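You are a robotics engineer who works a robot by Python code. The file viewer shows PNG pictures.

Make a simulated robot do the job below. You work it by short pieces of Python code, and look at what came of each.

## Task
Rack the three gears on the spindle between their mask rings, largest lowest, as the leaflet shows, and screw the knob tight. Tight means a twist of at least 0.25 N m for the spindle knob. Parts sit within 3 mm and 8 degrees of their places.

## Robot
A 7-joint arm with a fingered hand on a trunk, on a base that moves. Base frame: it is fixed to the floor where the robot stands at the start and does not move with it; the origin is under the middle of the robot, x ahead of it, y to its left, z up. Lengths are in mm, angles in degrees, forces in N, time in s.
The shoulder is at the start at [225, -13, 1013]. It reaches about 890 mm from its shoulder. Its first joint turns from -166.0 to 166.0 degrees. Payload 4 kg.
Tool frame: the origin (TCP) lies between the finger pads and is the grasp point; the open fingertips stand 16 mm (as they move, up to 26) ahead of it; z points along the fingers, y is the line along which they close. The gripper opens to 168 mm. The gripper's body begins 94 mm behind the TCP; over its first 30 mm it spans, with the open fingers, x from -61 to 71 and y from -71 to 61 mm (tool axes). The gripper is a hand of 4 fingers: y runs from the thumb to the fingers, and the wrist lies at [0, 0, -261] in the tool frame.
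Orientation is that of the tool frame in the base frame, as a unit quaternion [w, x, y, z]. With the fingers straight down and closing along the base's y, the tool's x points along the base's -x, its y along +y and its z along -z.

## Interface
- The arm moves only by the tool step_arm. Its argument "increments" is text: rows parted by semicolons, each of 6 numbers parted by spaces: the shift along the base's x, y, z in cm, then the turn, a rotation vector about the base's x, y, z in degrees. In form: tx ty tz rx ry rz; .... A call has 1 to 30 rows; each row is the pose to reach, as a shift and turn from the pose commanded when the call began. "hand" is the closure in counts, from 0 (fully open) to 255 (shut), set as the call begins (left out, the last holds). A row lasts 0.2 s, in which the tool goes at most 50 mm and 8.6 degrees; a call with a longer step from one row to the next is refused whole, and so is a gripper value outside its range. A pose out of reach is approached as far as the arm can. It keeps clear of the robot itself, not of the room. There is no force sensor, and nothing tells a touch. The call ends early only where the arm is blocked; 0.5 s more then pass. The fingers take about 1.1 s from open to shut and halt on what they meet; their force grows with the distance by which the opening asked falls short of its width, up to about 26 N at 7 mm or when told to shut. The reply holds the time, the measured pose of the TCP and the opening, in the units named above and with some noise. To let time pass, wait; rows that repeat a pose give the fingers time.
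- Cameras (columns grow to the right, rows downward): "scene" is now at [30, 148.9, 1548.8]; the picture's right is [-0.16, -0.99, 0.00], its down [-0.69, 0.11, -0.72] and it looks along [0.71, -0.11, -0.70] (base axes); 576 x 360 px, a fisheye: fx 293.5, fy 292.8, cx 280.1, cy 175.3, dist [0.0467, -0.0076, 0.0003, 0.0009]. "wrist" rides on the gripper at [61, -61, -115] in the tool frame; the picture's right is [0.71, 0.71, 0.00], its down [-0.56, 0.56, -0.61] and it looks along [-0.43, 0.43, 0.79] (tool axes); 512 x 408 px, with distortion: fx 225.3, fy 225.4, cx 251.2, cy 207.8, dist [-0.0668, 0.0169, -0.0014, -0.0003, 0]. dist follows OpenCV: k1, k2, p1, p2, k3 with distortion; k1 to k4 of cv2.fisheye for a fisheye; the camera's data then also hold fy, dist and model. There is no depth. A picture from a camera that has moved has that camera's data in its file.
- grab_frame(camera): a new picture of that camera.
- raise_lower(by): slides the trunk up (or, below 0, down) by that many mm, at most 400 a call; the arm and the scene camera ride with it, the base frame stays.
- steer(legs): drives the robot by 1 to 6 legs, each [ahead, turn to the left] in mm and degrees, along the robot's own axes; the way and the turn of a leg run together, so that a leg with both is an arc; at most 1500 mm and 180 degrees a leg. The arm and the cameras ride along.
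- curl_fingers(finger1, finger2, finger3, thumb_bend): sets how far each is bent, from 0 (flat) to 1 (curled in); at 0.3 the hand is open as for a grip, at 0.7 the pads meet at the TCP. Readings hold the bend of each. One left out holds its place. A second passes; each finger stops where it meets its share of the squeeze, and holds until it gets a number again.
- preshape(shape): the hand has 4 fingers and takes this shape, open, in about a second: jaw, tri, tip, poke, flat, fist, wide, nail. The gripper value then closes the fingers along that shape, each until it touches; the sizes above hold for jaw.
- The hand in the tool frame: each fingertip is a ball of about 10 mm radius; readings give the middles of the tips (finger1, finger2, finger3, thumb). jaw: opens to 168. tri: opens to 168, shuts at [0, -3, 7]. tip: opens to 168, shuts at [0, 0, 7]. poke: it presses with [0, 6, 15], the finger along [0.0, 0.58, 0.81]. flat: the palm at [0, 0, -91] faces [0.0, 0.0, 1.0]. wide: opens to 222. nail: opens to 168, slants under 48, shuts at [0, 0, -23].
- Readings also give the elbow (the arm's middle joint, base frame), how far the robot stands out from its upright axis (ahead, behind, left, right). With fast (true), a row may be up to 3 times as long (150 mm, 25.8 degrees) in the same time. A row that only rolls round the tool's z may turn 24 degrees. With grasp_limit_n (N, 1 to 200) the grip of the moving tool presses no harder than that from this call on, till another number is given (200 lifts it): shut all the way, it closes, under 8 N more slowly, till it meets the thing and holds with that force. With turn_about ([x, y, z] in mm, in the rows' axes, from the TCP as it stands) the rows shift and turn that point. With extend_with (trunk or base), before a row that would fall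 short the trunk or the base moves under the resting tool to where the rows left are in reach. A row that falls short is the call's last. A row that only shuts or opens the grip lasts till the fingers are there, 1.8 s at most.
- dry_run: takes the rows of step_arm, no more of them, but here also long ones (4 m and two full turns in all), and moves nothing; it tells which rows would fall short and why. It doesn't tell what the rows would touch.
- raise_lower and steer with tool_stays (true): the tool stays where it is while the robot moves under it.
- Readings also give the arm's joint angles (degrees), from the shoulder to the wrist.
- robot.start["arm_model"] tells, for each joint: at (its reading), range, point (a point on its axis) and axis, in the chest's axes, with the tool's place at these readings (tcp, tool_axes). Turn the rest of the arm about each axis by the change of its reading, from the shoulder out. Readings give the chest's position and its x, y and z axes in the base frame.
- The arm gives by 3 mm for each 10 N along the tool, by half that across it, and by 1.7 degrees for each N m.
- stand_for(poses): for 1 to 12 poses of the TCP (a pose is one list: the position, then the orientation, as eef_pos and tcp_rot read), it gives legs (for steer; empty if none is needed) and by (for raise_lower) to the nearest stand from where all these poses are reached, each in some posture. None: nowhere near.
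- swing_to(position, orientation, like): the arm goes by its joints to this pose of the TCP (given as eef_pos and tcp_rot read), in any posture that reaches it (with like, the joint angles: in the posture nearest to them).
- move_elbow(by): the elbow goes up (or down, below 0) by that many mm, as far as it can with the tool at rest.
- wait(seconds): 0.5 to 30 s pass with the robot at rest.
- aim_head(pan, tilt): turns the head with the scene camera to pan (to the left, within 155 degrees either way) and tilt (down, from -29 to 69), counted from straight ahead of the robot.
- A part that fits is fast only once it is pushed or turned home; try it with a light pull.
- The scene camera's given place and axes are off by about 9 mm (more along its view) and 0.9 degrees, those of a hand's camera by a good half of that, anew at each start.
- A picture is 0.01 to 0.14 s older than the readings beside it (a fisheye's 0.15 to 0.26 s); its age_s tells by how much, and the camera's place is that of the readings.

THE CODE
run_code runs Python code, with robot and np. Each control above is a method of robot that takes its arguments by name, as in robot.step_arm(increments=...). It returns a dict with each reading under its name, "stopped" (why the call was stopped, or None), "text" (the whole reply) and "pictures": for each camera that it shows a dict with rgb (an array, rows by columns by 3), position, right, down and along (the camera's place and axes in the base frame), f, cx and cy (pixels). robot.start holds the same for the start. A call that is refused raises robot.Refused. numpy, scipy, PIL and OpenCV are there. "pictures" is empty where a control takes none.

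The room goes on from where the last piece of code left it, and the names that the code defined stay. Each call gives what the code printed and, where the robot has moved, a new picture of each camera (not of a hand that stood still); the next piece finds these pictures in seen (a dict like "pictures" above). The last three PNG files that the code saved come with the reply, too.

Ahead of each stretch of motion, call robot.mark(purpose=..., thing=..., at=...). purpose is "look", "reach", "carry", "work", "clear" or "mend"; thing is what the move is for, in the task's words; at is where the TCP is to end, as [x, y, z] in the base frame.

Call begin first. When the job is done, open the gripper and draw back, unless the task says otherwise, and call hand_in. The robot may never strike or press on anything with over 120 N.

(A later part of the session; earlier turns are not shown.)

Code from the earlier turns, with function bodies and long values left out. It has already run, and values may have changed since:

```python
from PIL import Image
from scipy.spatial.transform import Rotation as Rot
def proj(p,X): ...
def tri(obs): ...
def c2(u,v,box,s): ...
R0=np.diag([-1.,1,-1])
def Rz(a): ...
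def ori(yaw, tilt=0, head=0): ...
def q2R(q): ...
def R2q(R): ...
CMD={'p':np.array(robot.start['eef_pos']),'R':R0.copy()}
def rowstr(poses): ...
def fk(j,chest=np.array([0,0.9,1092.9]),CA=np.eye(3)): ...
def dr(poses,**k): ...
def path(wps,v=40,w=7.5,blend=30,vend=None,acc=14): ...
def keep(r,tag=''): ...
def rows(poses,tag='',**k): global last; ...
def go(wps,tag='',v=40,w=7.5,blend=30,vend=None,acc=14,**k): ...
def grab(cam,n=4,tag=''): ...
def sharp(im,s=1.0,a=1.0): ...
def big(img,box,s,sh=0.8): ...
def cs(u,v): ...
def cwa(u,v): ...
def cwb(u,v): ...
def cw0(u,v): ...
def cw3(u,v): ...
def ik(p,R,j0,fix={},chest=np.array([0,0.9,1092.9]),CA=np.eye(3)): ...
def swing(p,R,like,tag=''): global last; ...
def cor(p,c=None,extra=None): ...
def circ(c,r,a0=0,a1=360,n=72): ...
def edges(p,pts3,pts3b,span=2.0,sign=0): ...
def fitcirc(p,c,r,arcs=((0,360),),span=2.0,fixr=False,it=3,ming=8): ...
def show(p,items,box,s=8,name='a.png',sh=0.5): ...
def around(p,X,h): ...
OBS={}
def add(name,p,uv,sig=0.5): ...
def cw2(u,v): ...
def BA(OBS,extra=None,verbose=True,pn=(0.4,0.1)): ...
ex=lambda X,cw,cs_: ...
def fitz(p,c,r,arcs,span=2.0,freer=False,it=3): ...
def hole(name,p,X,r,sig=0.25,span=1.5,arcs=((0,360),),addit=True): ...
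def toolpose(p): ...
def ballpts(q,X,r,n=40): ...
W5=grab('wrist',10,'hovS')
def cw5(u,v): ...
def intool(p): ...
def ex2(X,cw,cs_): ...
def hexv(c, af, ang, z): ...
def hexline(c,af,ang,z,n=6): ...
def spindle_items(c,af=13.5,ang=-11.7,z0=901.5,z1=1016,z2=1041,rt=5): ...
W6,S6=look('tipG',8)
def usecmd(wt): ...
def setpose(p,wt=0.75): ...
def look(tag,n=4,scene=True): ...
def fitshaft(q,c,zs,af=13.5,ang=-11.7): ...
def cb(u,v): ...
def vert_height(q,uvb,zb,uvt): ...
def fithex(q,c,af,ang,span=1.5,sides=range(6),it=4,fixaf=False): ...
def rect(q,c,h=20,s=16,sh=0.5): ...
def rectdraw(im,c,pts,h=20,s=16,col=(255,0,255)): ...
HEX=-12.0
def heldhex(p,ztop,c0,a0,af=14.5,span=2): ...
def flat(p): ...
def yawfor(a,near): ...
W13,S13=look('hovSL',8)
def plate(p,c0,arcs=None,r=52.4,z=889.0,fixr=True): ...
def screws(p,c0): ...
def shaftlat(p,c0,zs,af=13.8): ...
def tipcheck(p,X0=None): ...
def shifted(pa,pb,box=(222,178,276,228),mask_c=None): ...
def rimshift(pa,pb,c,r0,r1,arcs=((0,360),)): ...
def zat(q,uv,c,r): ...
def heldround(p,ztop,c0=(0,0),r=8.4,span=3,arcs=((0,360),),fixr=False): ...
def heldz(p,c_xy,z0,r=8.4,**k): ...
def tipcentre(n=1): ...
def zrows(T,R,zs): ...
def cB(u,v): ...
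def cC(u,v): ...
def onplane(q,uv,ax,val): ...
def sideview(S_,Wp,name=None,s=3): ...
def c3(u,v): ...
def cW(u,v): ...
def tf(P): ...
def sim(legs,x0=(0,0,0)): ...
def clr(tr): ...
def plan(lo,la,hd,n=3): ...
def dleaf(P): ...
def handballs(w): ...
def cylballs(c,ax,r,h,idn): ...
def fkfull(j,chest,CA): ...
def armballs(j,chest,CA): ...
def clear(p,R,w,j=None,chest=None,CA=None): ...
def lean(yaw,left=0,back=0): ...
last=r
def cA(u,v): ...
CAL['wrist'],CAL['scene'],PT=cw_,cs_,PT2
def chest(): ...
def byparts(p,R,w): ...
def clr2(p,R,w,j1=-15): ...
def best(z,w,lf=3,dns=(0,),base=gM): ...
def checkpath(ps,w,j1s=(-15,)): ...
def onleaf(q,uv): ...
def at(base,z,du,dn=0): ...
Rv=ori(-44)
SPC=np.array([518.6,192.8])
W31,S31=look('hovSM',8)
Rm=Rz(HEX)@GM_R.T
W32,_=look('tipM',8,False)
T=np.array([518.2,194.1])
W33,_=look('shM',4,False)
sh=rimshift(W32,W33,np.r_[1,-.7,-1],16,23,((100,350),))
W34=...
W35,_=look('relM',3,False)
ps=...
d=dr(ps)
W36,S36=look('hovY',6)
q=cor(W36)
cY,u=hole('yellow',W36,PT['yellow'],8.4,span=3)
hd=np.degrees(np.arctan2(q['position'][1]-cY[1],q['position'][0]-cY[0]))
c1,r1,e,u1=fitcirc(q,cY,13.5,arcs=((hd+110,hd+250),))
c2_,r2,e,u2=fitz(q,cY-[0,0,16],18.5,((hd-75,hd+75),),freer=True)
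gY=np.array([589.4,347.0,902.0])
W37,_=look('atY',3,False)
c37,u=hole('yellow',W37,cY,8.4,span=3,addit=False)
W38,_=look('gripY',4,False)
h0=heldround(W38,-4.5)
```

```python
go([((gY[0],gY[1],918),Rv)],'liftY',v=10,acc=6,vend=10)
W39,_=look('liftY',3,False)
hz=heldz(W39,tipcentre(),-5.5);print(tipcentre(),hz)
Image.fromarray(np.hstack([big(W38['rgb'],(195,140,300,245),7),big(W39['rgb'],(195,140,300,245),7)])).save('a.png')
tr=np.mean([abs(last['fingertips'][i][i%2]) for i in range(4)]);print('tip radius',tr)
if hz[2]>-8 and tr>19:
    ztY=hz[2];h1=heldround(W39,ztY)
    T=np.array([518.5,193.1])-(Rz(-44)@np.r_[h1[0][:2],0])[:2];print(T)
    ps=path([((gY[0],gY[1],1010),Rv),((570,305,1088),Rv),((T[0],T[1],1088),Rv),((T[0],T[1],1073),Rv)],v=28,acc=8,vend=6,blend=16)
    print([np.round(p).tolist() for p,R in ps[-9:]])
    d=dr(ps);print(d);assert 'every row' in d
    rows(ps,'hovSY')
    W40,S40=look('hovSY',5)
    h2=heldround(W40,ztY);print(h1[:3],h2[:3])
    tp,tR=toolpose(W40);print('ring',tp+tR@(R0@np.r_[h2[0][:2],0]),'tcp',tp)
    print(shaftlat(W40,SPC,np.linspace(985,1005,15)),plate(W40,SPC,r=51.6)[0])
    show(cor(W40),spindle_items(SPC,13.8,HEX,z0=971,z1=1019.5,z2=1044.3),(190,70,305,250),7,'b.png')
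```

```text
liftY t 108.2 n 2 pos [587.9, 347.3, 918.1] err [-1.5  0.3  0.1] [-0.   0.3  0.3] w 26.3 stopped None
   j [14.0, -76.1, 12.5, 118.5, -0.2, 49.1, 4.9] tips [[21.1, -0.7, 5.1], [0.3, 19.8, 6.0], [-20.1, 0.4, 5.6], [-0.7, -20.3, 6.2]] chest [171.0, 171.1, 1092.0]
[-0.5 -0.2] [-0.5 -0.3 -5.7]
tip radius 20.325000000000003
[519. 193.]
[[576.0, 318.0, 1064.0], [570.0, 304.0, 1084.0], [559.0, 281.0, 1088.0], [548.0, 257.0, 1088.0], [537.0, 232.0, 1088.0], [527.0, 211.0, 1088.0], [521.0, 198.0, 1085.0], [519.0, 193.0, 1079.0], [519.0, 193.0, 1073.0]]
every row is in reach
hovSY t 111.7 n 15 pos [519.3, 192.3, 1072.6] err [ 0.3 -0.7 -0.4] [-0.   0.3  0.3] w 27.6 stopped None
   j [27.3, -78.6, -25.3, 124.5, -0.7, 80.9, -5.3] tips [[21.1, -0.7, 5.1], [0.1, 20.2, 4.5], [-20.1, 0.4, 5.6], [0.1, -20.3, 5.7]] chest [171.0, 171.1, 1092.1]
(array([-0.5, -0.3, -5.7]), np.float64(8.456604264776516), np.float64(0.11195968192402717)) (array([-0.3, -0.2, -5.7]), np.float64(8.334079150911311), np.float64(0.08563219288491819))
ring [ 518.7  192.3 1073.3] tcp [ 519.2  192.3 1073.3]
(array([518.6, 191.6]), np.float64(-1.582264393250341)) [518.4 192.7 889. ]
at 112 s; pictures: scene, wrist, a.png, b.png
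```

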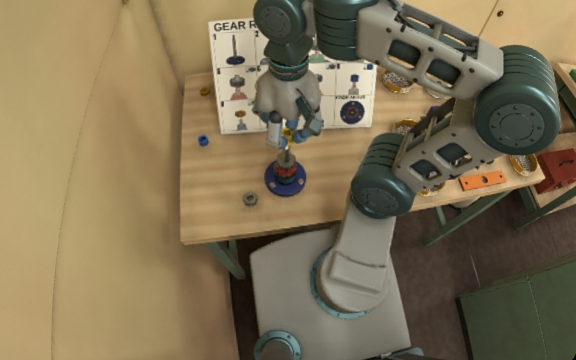

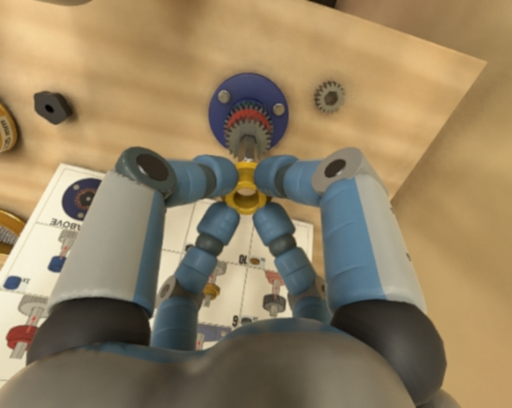

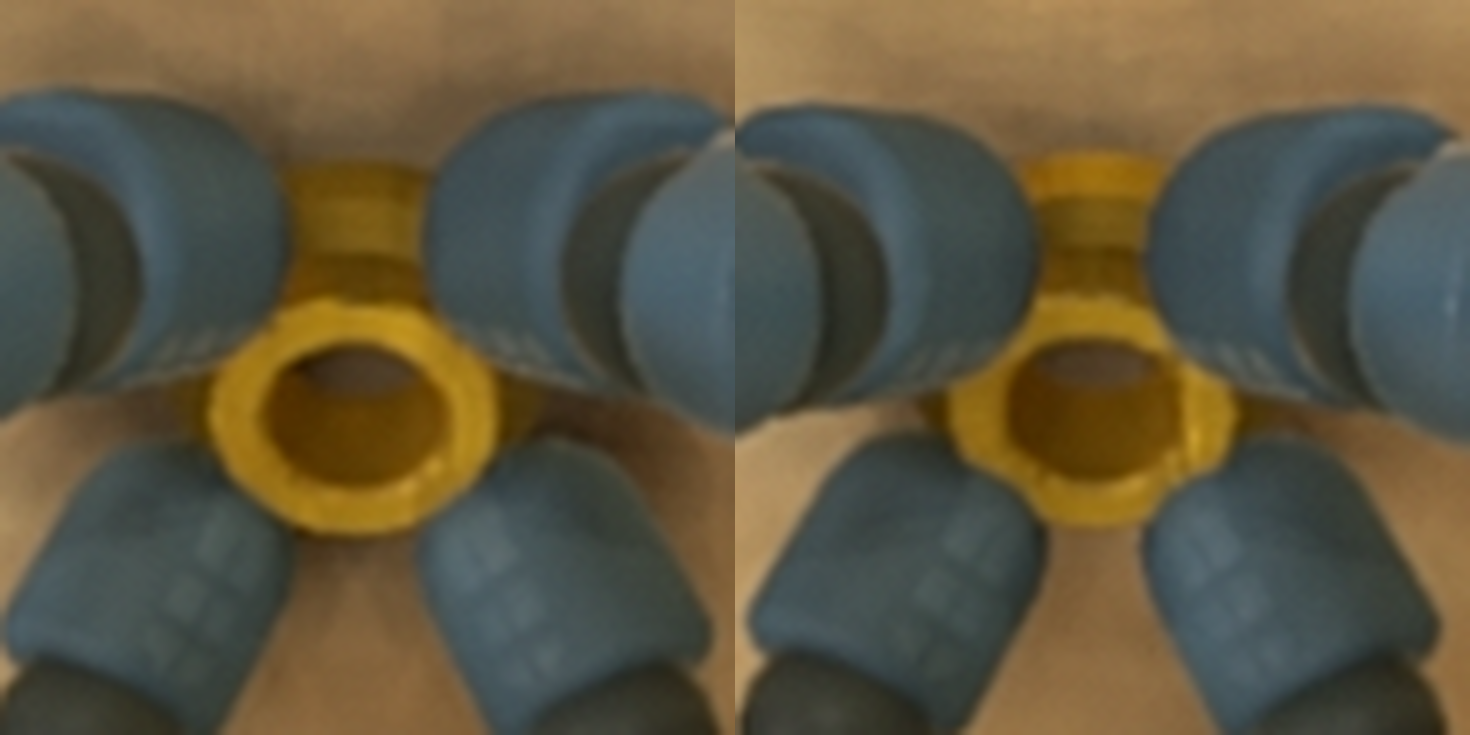

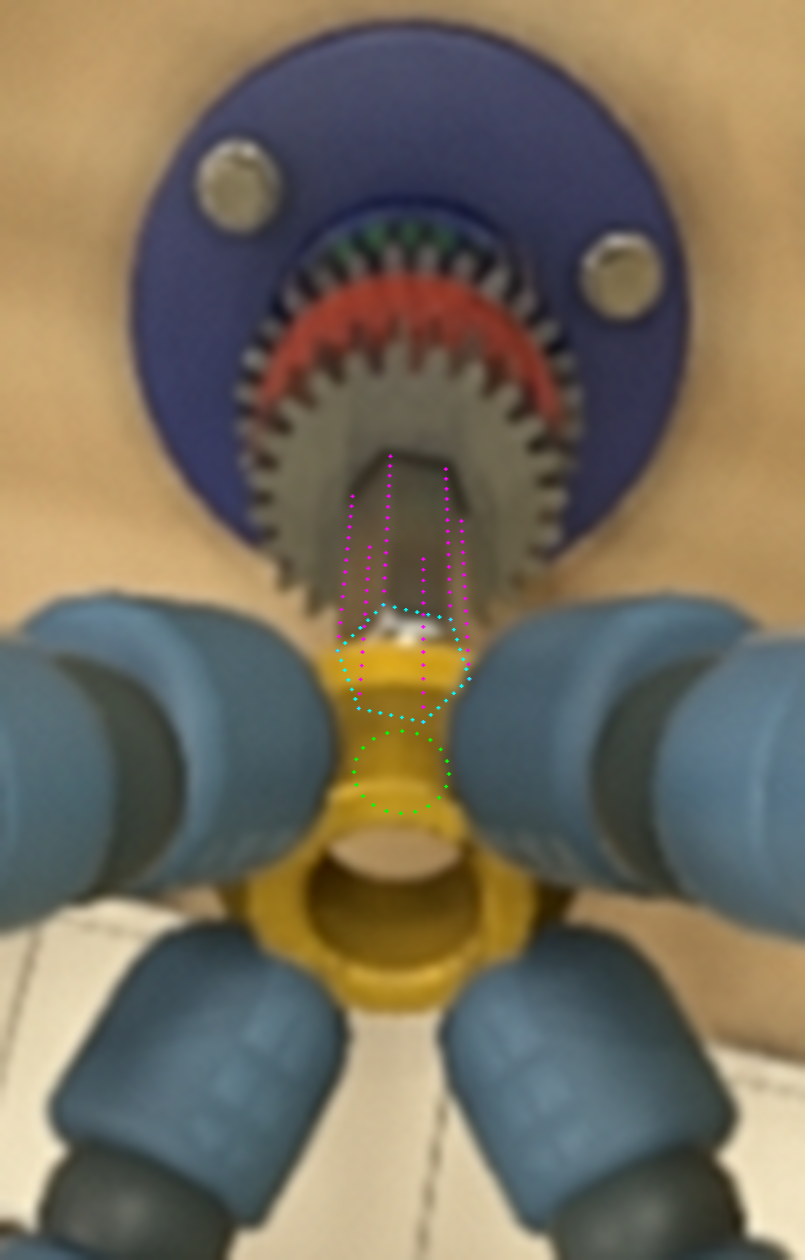

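```python
T=np.array([518.6,193.3])
rows(zrows(T,Rv,[1069,1062,1055,1049,1045,1041,1037,1033]),'shY')
W41,_=look('shY',3,False)
sh=rimshift(W40,W41,np.r_[h2[0][:2],ztY],9.5,15,((100,350),));print(sh,W41['rep'][0])
Image.fromarray(np.hstack([big(W40['rgb'],(195,130,300,250),7),big(W41['rgb'],(195,130,300,250),7)])).save('a.png')
if np.hypot(*sh[1:])<1.3 and (last['eef_pos'][2]+W41['rep'][0][2])/2-1033<1.5:
    go([((T[0],T[1],994),Rv)],'lowY',v=11,acc=6,vend=2.5)
    W42,S42=look('lowY',4)
    print(rimshift(W40,W42,np.r_[h2[0][:2],ztY],9.5,15,((100,350),)),W42['rep'][0])
    Image.fromarray(big(W42['rgb'],(170,90,325,300),6)).save('b.png')
```

```text
shY t 113.8 n 8 pos [519.4, 192.3, 1034.7] err [ 0.8 -1.   1.7] [-0.   0.3  0.3] w 27.2 stopped None
   j [27.3, -79.0, -24.1, 131.5, -0.3, 72.8, -5.2] tips [[21.0, -0.6, 5.7], [0.1, 20.2, 4.5], [-20.1, 0.4, 5.6], [0.9, -21.3, 4.6]] chest [171.0, 171.1, 1092.1]
(np.float32(0.9712314), np.float64(-0.25), np.float64(-0.25)) [ 519.7  193.5 1033.7]
lowY t 115.5 n 6 pos [519.1, 193.9, 994.2] err [0.5 0.6 0.2] [-0.   0.3  0.3] w 27.3 stopped None
   j [27.0, -78.8, -21.8, 137.8, -0.2, 64.2, -5.3] tips [[20.9, -0.1, 5.5], [0.1, 20.2, 4.5], [-20.1, 0.4, 5.6], [0.9, -21.3, 4.6]] chest [171.0, 171.0, 1092.1]
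(np.float32(0.9538941), np.float64(-0.5), np.float64(-0.25)) [518.8 193.5 993.8]
at 115 s; pictures: scene, wrist, a.png, b.png
```

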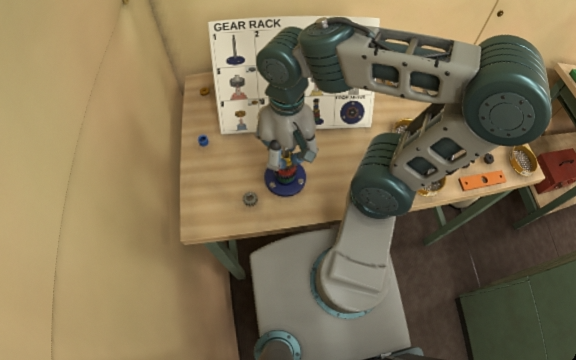

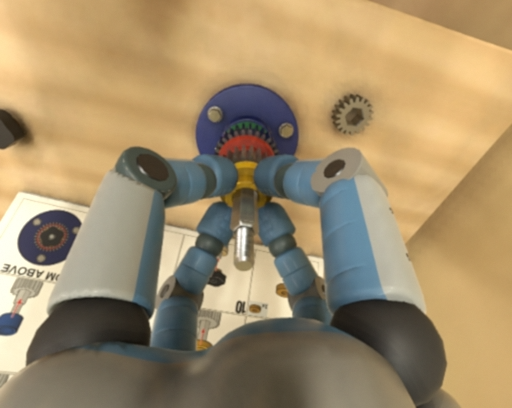

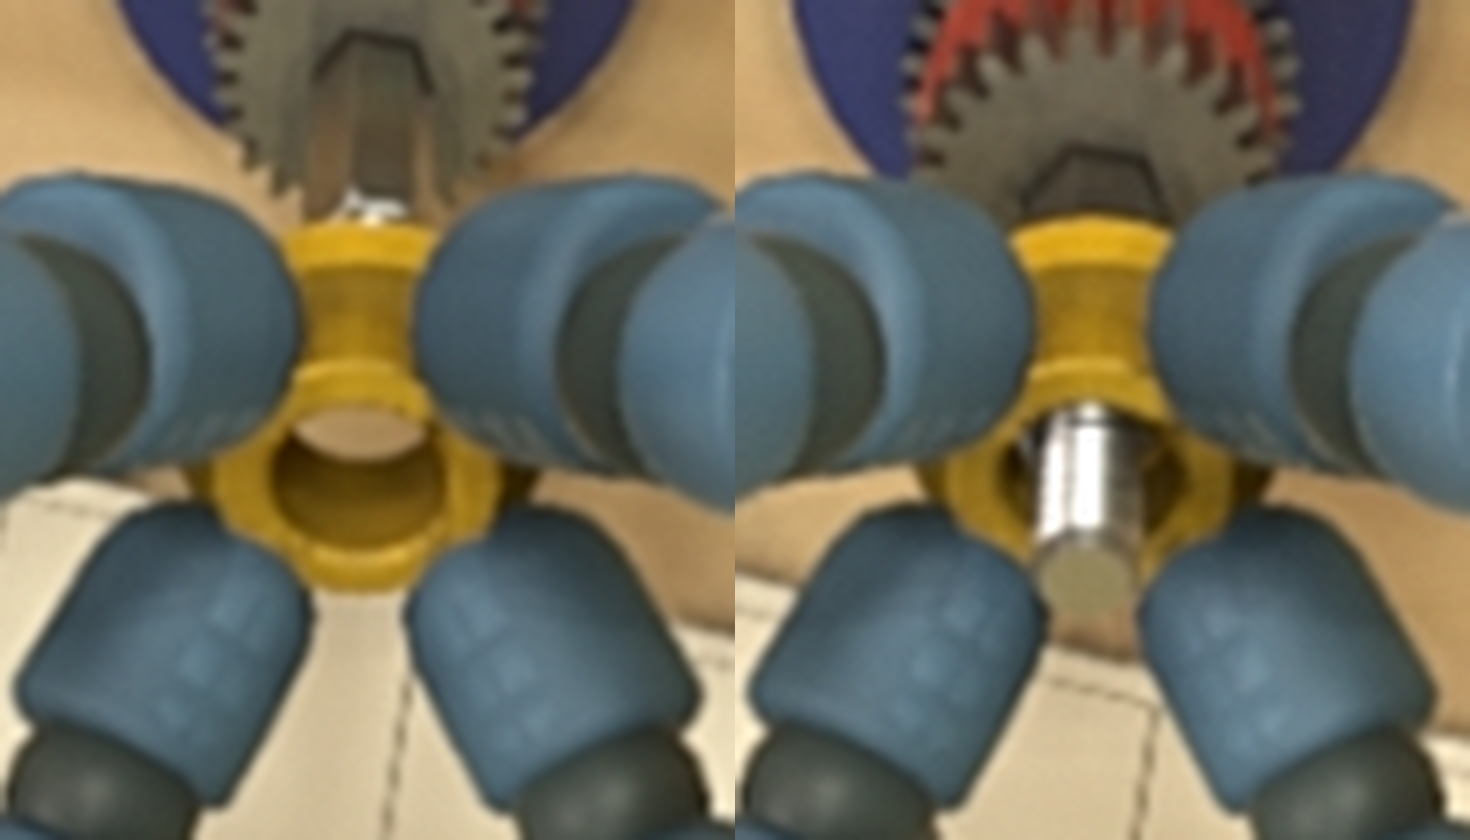

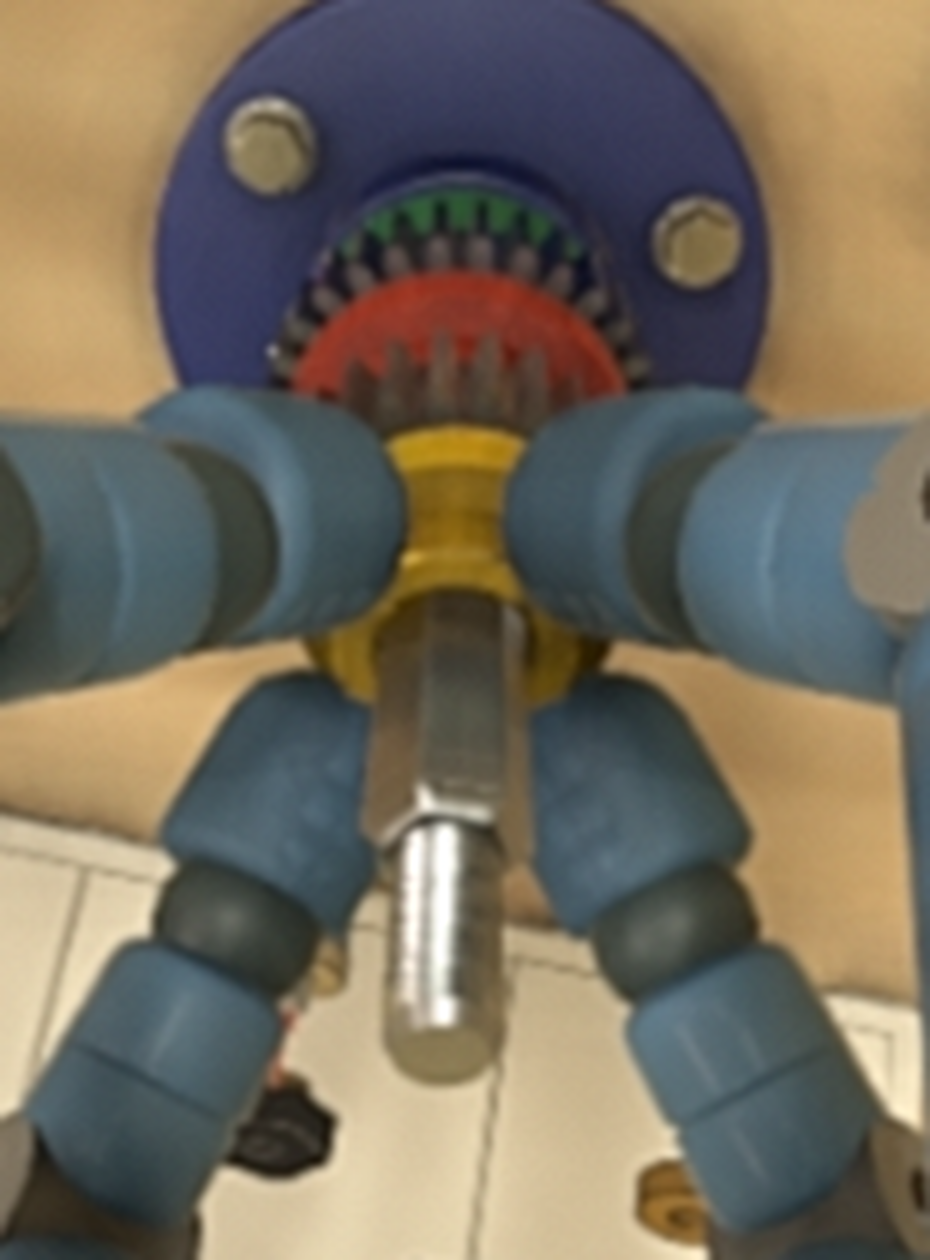

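```python
robot.mark(purpose='clear',thing='yellow mask ring',at=[float(T[0]),float(T[1]),1075])
rows([(CMD['p'].copy(),Rv)],'relY',hand=180)
W43,_=look('relY',6,False)
Image.fromarray(np.hstack([big(W42['rgb'],(195,120,305,280),7),big(W43['rgb'],(195,120,305,280),7)])).save('a.png')
ob=[]
for nm,p in (('5',W5),('6',W6),('13',W13),('31',W31),('32',W32),('34',W34),('40',W40),('42',W42),('43',W43)):
    q=cor(p);x,e,u=min((fithex(q,np.r_[488.7,292.2,895],14.5,a,span=2) for a in (-20,0,20)),key=lambda t:t[1]);print(nm,x.round(2).tolist(),round(e,2));ob.append((q,proj(q,np.r_[x[:2],895])))
print(tri(ob)[0])
cc=np.r_[x[:2],895];Image.fromarray(np.hstack([rect(cor(W42),cc,24,14),rect(cor(W34),cc,24,14)])).save('b.png')
```

```text
relY t 116.8 n 1 pos [519.1, 194.0, 994.0] err [0.5 0.7 0. ] [-0.   0.3  0.3] w 48.9 stopped None
   j [27.1, -78.8, -21.8, 137.8, -0.2, 64.1, -5.3] tips [[32.9, 0.0, 5.9], [0.6, 33.1, 5.5], [-34.2, -0.4, 7.0], [-0.5, -34.2, 7.0]] chest [171.1, 171.1, 1092.1]
5 [488.03, 293.09, 15.09, -1.3] 0.09
6 [488.78, 291.24, 14.94, -1.41] 0.06
13 [489.33, 294.06, 15.25, -2.4] 0.1
31 [489.22, 292.66, 15.33, -6.46] 0.12
32 [489.21, 291.66, 15.89, -0.49] 0.07
34 [488.49, 291.78, 15.3, -4.01] 0.16
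40 [489.55, 292.55, 15.92, -2.26] 0.08
42 [488.73, 292.04, 15.57, -3.97] 0.08
43 [488.79, 291.94, 15.59, -2.57] 0.14
[489.2 292.8 893.7]
at 117 s; pictures: scene, wrist, a.png, b.png
```

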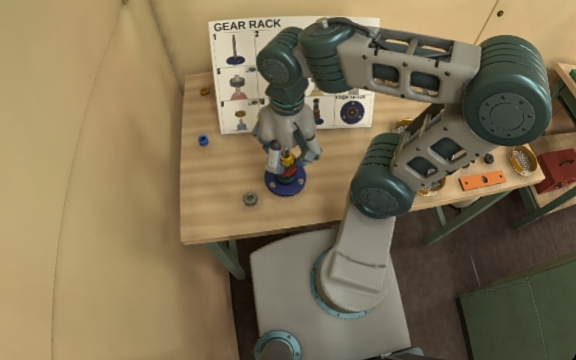

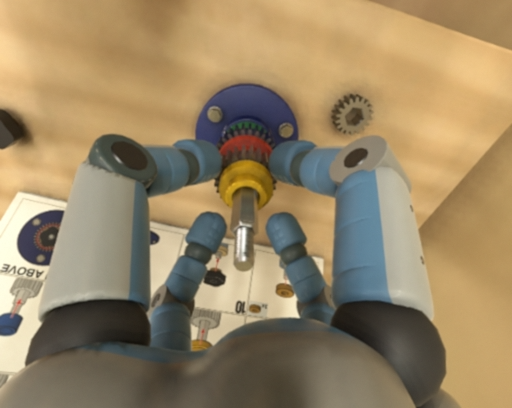

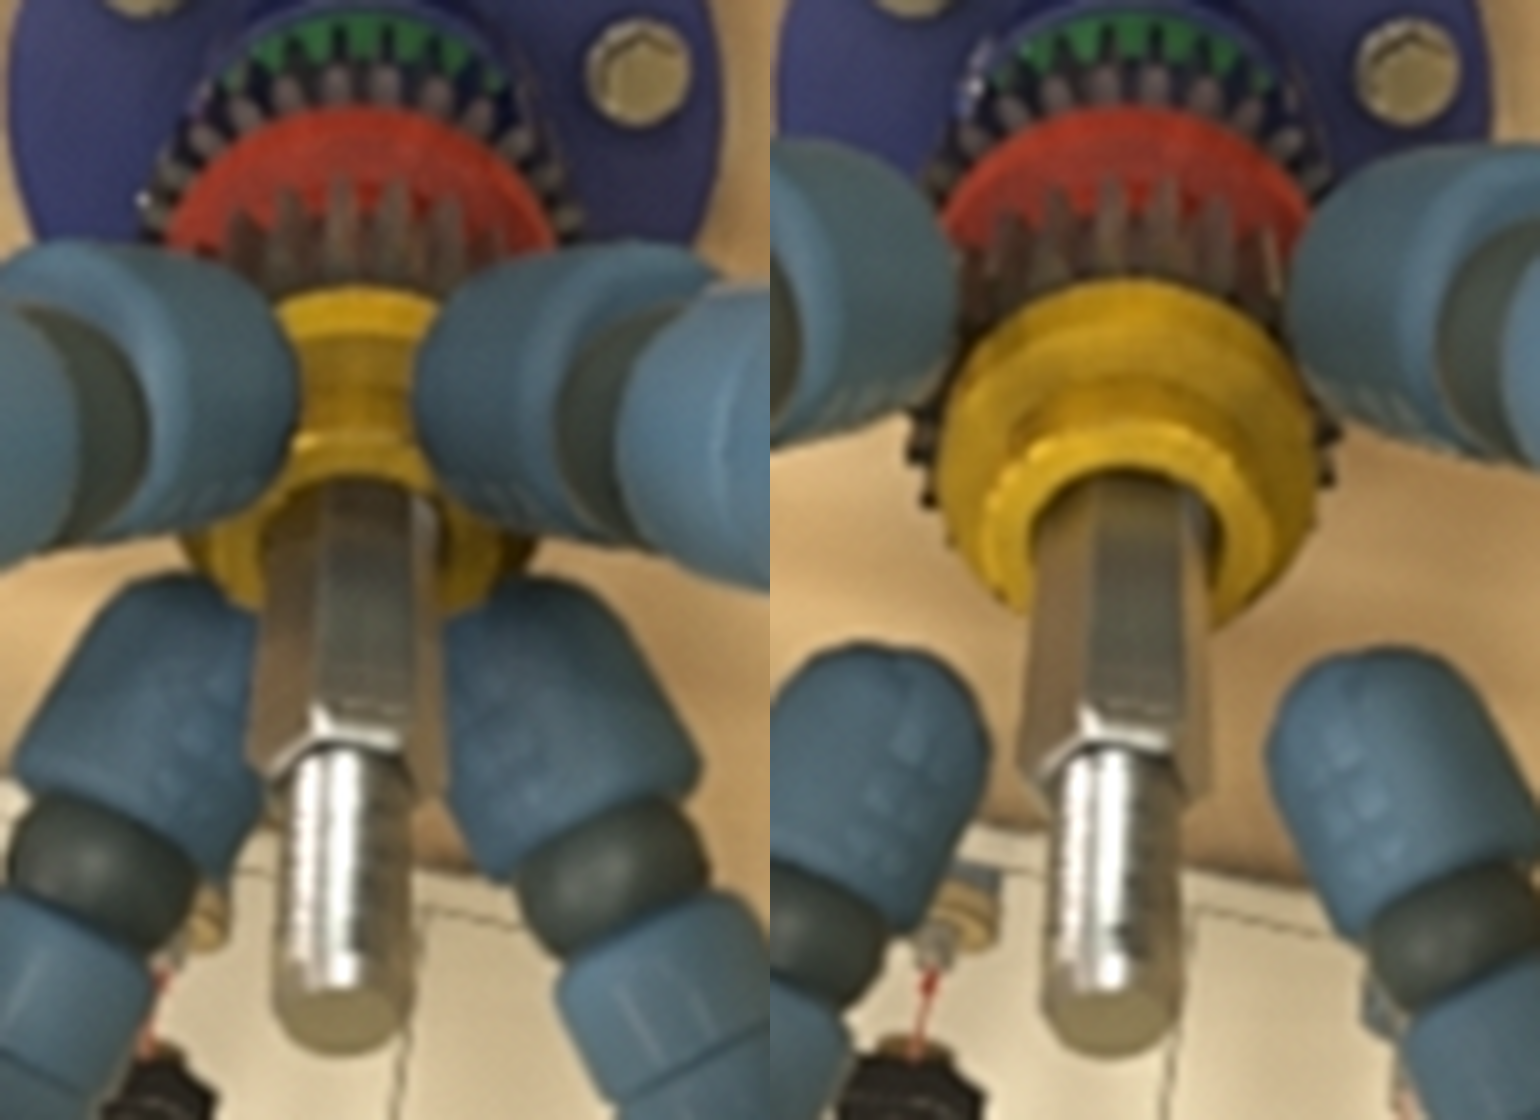

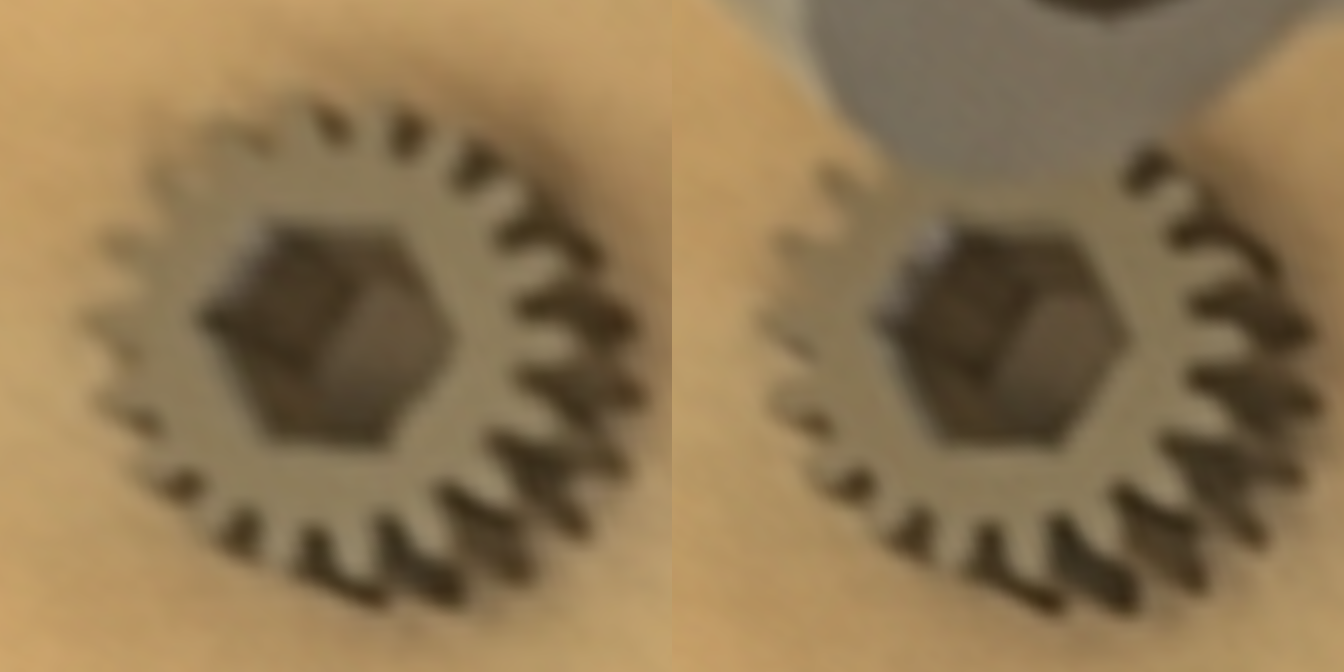

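```python
Rs=ori(-33);gS=np.array([489.3,292.6,897.6])
robot.mark(purpose='reach',thing='small gear',at=[489,292,898])
ps=path([((T[0],T[1],1085),Rv),((gS[0],gS[1],1085),ori(-35)),((gS[0],gS[1],1000),Rs),(gS,Rs)],v=34,acc=11,vend=5,blend=20)
print([np.round(p).tolist() for p,R in ps])
d=dr(ps);print(d);assert 'every row' in d
H=handballs(49);B=H[:,:3]@Rs.T+gS;print('to spindle axis',(np.linalg.norm(B[:,:2]-SPC,axis=1)-H[:,3]).min())
rows(ps,'atS')
W44,S44=look('atS',5)
q=cor(W44);x,e,u=fithex(q,np.r_[489,292.3,894.5],14.6,-3,span=3);print(x.round(2).tolist(),e,W44['rep'][0])
show(q,[u],(160,110,340,290),6,'a.png');
```

```text
[[519.0, 193.0, 1004.0], [519.0, 193.0, 1025.0], [519.0, 193.0, 1056.0], [517.0, 199.0, 1081.0], [509.0, 226.0, 1085.0], [500.0, 256.0, 1085.0], [492.0, 284.0, 1083.0], [489.0, 293.0, 1059.0], [489.0, 293.0, 1028.0], [489.0, 293.0, 996.0], [489.0, 293.0, 968.0], [489.0, 293.0, 944.0], [489.0, 293.0, 926.0], [489.0, 293.0, 912.0], [489.0, 293.0, 902.0], [489.0, 293.0, 898.0]]
every row is in reach
to spindle axis 47.24141390549797
atS t 120.5 n 16 pos [488.4, 292.4, 898.2] err [-0.9 -0.2  0.6] [-0.1  0.1  0.1] w 49.5 stopped None
   j [7.8, -80.5, -8.1, 147.7, 0.0, 40.3, 4.7] tips [[33.9, 0.4, 7.3], [0.6, 33.1, 5.5], [-34.2, -0.4, 7.0], [-0.5, -34.2, 7.0]] chest [171.8, 170.9, 1089.4]
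[489.51, 292.08, 14.61, -2.36] 0.0578700247131656 [488.2 292.2 898.4]
at 120 s; pictures: scene, wrist, a.png
```

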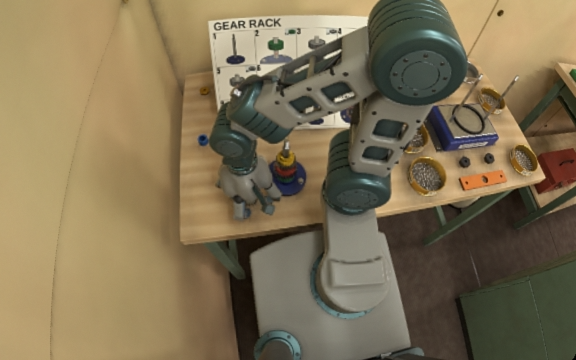

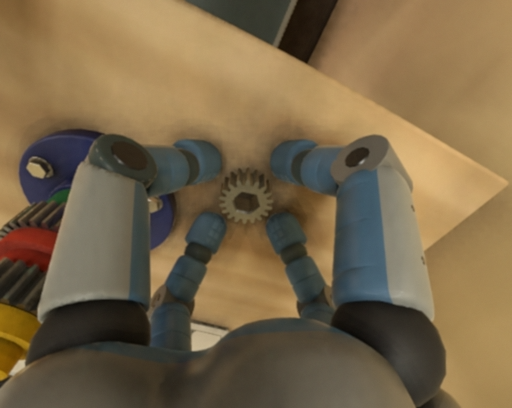

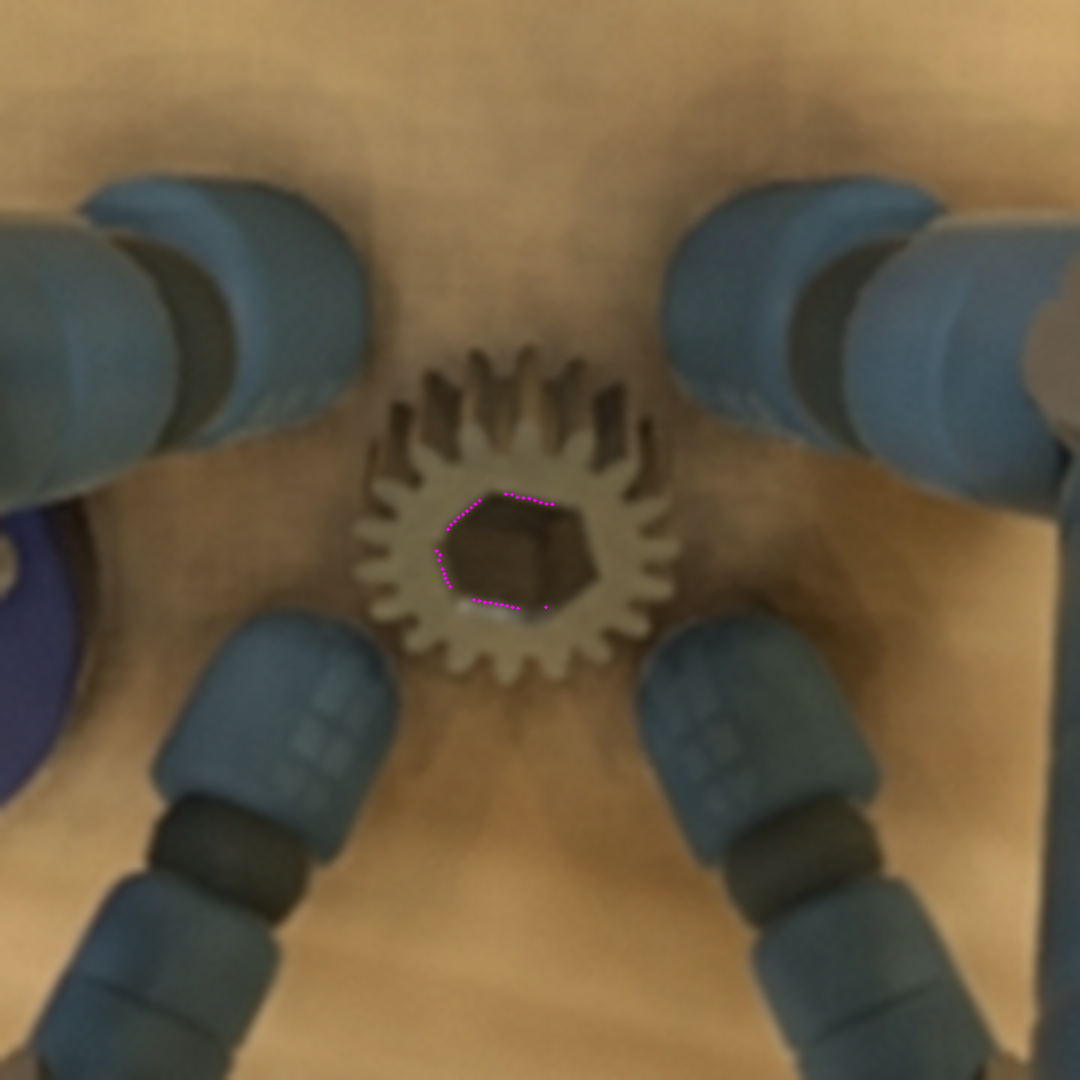

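```python
rows([(gS,Rs)],'gripS',hand=255,grasp_limit_n=12)
W45,_=look('gripS',8,False)
ztS=895.8-toolpose(W45)[0][2]
x,e,u,q=heldhex(W45,ztS,(0.5,0.5),-2.4+33,span=2.5);print(x.round(2).tolist(),e,ztS,tipcentre())
yS=yawfor(x[3],-43);Rs2=ori(yS);T=np.array([518.2,193.0])-(Rz(yS)@np.r_[x[:2],0])[:2];print(yS,T)
assert np.linalg.norm(x[:2])<3 and 28<last['width']<36
robot.mark(purpose='carry',thing='small gear',at=[float(T[0]),float(T[1]),1006])
ps=path([((gS[0],gS[1],1000),Rs),((gS[0],gS[1],1084),ori(-36)),((T[0],T[1],1084),Rs2),((T[0],T[1],1070),Rs2)],v=30,acc=7,vend=6,blend=18)
print([np.round(p).tolist() for p,R in ps[-9:]])
d=dr(ps);print(d);assert 'every row' in d
rows(ps,'hovSS')
W46,S46=look('hovSS',8)
x2,e,u,q=heldhex(W46,ztS,x[:2],x[3]);print(x2.round(2).tolist(),e,tipcentre())
tp,tR=toolpose(W46);print('gear',tp+tR@(R0@np.r_[x2[:2],0]),'tcp',tp,'yaw',np.degrees(Rot.from_matrix(tR@R0.T).as_rotvec()).round(2).tolist())
print(plate(W46,SPC,r=51.6)[0])
Image.fromarray(np.hstack([show(q,[u],(190,70,305,250),7,None),show(cor(W46),spindle_items(SPC,13.8,HEX,z0=988,z1=1019.5,z2=1044.3),(190,70,305,250),7,None)])).save('a.png')
cc=np.r_[x2[:2],ztS-1.3];a=rect(q,cc,22,16);Image.fromarray(np.hstack([a,rectdraw(a.copy(),cc,np.vstack([hexline(x2[:2],x2[2],x2[3],0),circ(cc,17)]),22,16)])).save('b.png')
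```

```text
gripS t 121.9 n 1 pos [488.5, 292.4, 897.8] err [-0.8 -0.2  0.2] [0. 0. 0.] w 30.4 stopped None
   j [7.7, -80.5, -8.0, 147.8, 0.0, 40.2, 4.7] tips [[24.2, 0.1, 5.5], [0.0, 24.8, 6.5], [-23.4, 0.1, 6.7], [0.1, -23.3, 6.0]] chest [172.0, 171.1, 1089.4]
[0.63, 0.87, 14.41, 31.61] 0.04975570293281084 -1.9692251691894853 [-0.4  0.8]
-43.60857945089578 [517.1 192.8]
[[489.0, 293.0, 1025.0], [489.0, 293.0, 1055.0], [491.0, 288.0, 1079.0], [497.0, 264.0, 1084.0], [505.0, 236.0, 1084.0], [511.0, 213.0, 1084.0], [515.0, 199.0, 1081.0], [517.0, 193.0, 1076.0], [517.0, 193.0, 1070.0]]
every row is in reach
hovSS t 125.2 n 14 pos [516.4, 193.1, 1069.8] err [-0.7  0.3 -0.2] [-0.4  0.   0.1] w 30.5 stopped None
   j [30.6, -83.9, -23.5, 123.7, 1.2, 80.0, -5.4] tips [[24.2, 0.1, 5.5], [0.0, 24.8, 6.5], [-24.2, -0.2, 6.5], [0.1, -23.3, 6.0]] chest [171.9, 170.6, 1089.6]
[0.77, 1.11, 14.71, 30.23] 0.23832939893698235 [-0.   0.8]
gear [ 518.1  192.7 1070.1] tcp [ 516.7  192.4 1070.1] yaw [-0.09, -0.12, -43.62]
[518.5 193.1 889. ]
at 125 s; pictures: scene, wrist, a.png, b.png
```

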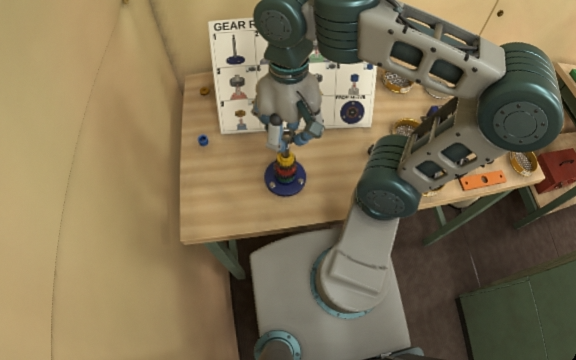

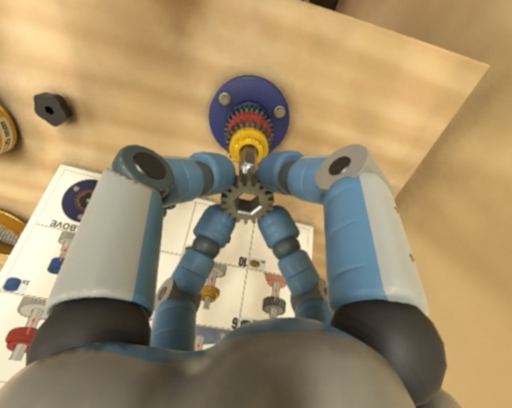

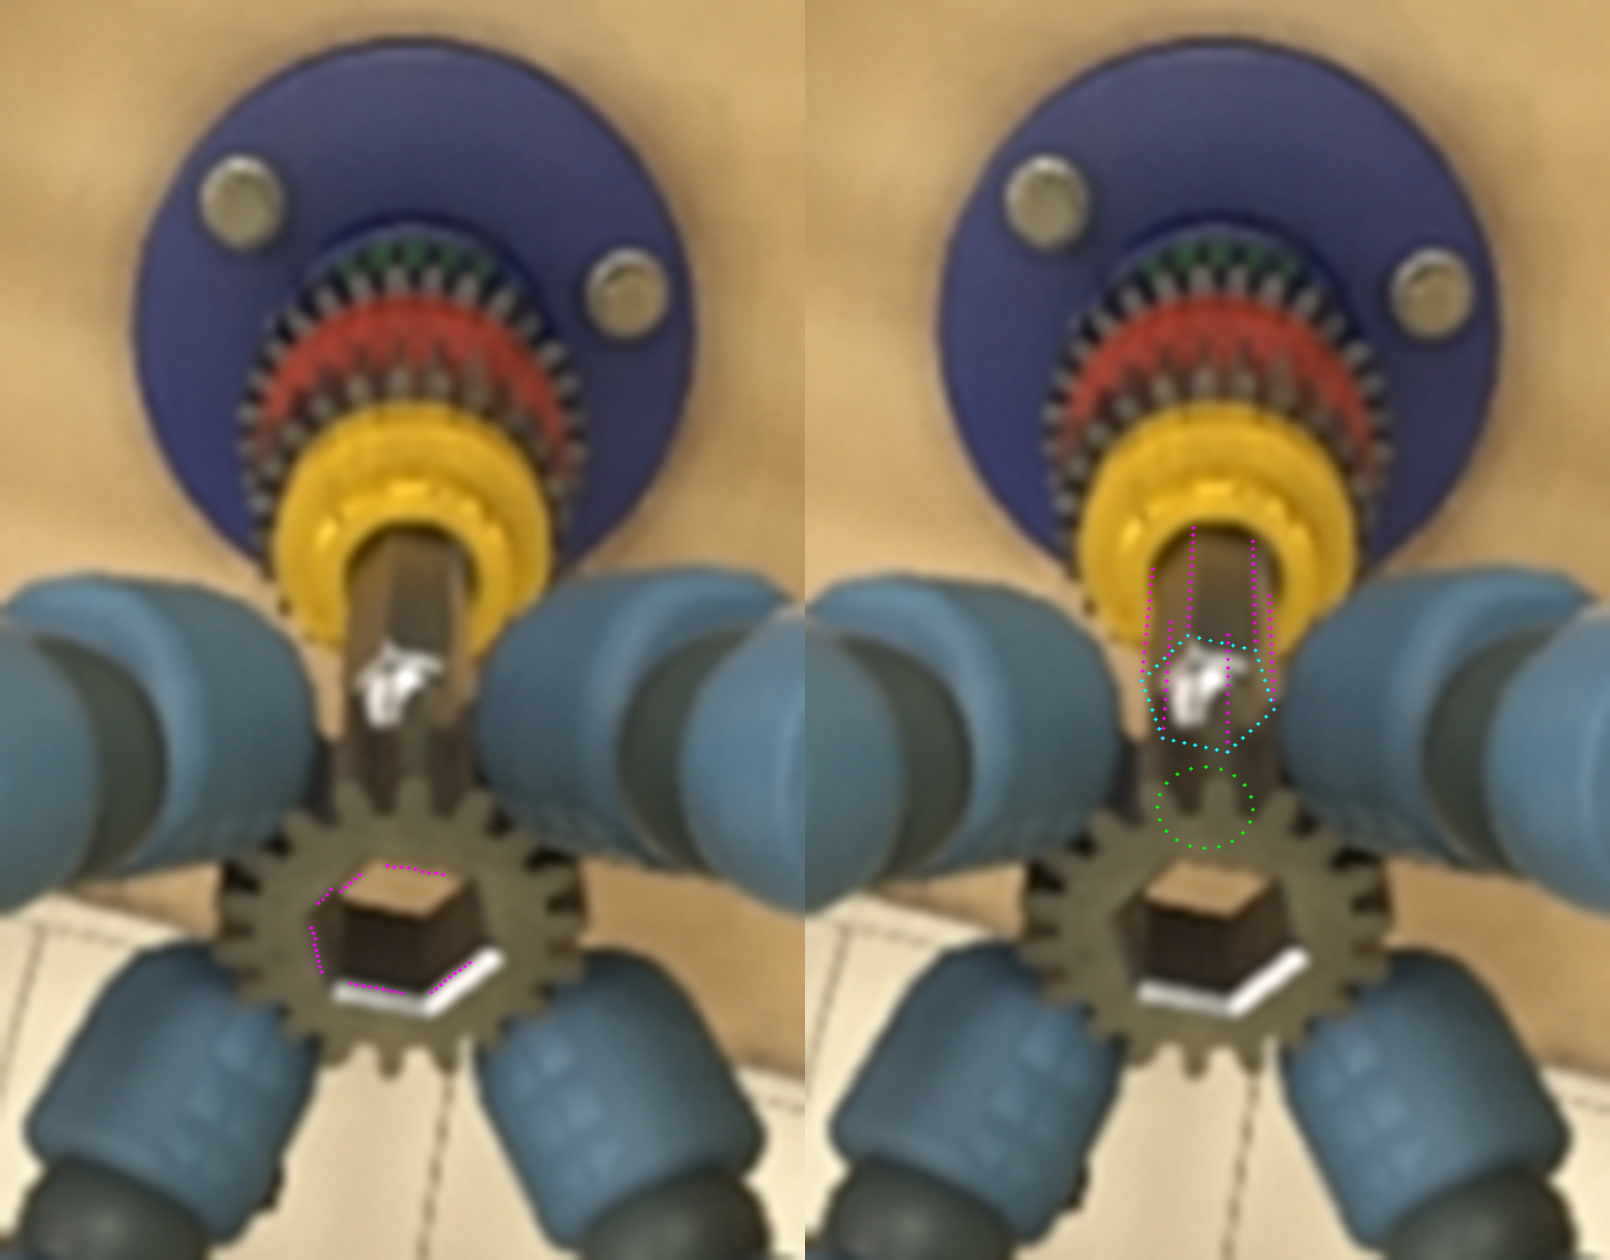

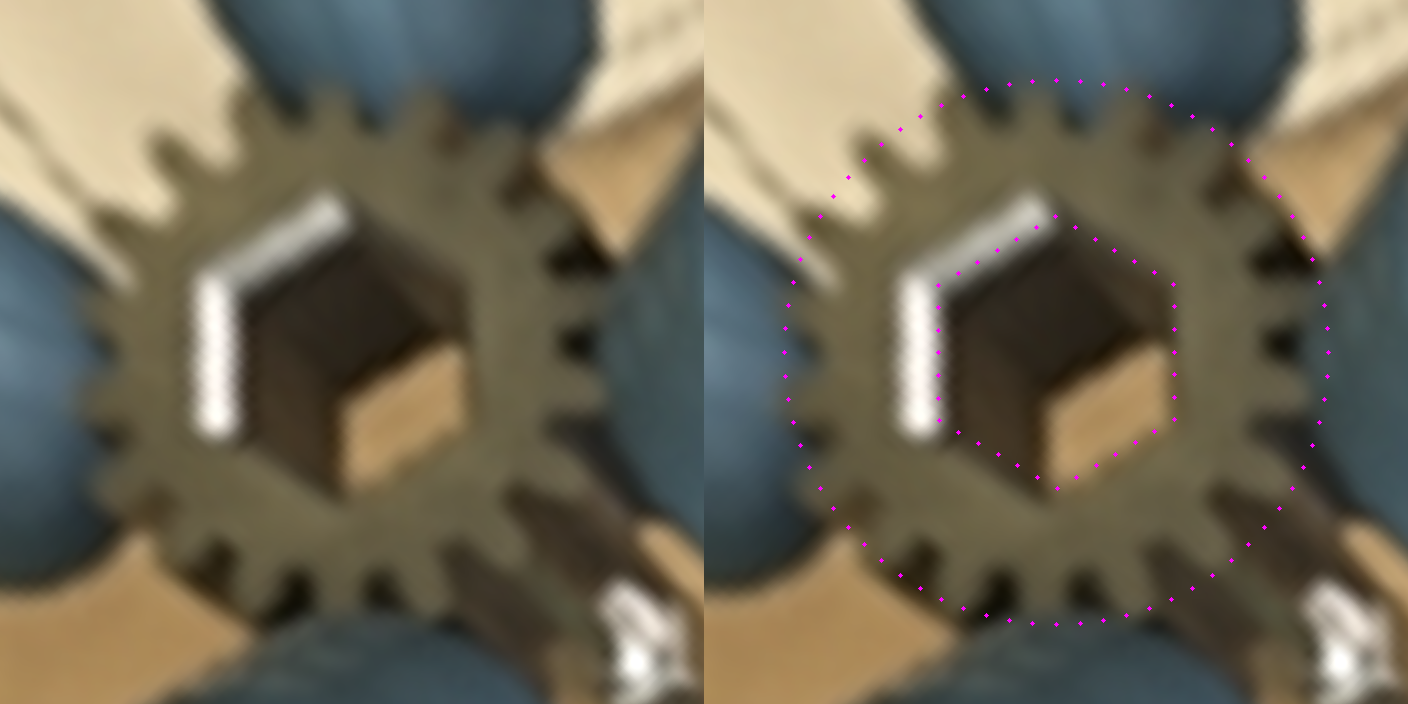

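```python
T=np.array([517.8,193.0])
rows(zrows(T,Rs2,[1066,1059,1052,1046,1041,1037,1033,1029]),'shS')
W47,_=look('shS',4,False)
sh=rimshift(W46,W47,np.r_[x2[:2],ztS],11,18,((100,350),));print(sh,W47['rep'][0])
Image.fromarray(np.hstack([big(W46['rgb'],(195,130,300,250),7),big(W47['rgb'],(195,130,300,250),7)])).save('a.png')
if np.hypot(*sh[1:])<1.3 and (last['eef_pos'][2]+W47['rep'][0][2])/2-1029<1.4:
    go([((T[0],T[1],1004.5),Rs2)],'lowS',v=9,acc=6,vend=2.5)
    W48,S48=look('lowS',4)
    print(rimshift(W46,W48,np.r_[x2[:2],ztS],11,18,((100,350),)),W48['rep'][0])
    Image.fromarray(big(W48['rgb'],(170,90,325,300),6)).save('b.png')
```

```text
shS t 127.2 n 8 pos [517.2, 193.6, 1030.0] err [-0.6  0.6  1. ] [-0.3 -0.1  0.1] w 30.1 stopped None
   j [30.9, -83.9, -21.9, 130.4, 0.8, 71.6, -5.2] tips [[24.2, 0.1, 5.5], [0.0, 24.8, 6.5], [-24.2, -0.2, 6.5], [0.1, -23.3, 6.0]] chest [171.9, 170.6, 1089.6]
(np.float32(0.9349888), np.float64(0.25), np.float64(0.0)) [ 517.9  193.2 1030.5]
lowS t 128.5 n 5 pos [518.7, 192.2, 1005.3] err [ 0.9 -0.8  0.8] [-0.3 -0.1  0.1] w 30.3 stopped None
   j [30.9, -83.8, -20.5, 134.3, 0.5, 66.3, -5.1] tips [[24.2, 0.1, 5.5], [0.0, 24.8, 6.5], [-24.2, -0.2, 6.5], [0.1, -23.3, 6.0]] chest [171.7, 170.5, 1089.7]
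(np.float32(0.8498858), np.float64(0.25), np.float64(0.0)) [ 518.4  193.1 1005.5]
at 129 s; pictures: scene, wrist, a.png, b.png
```

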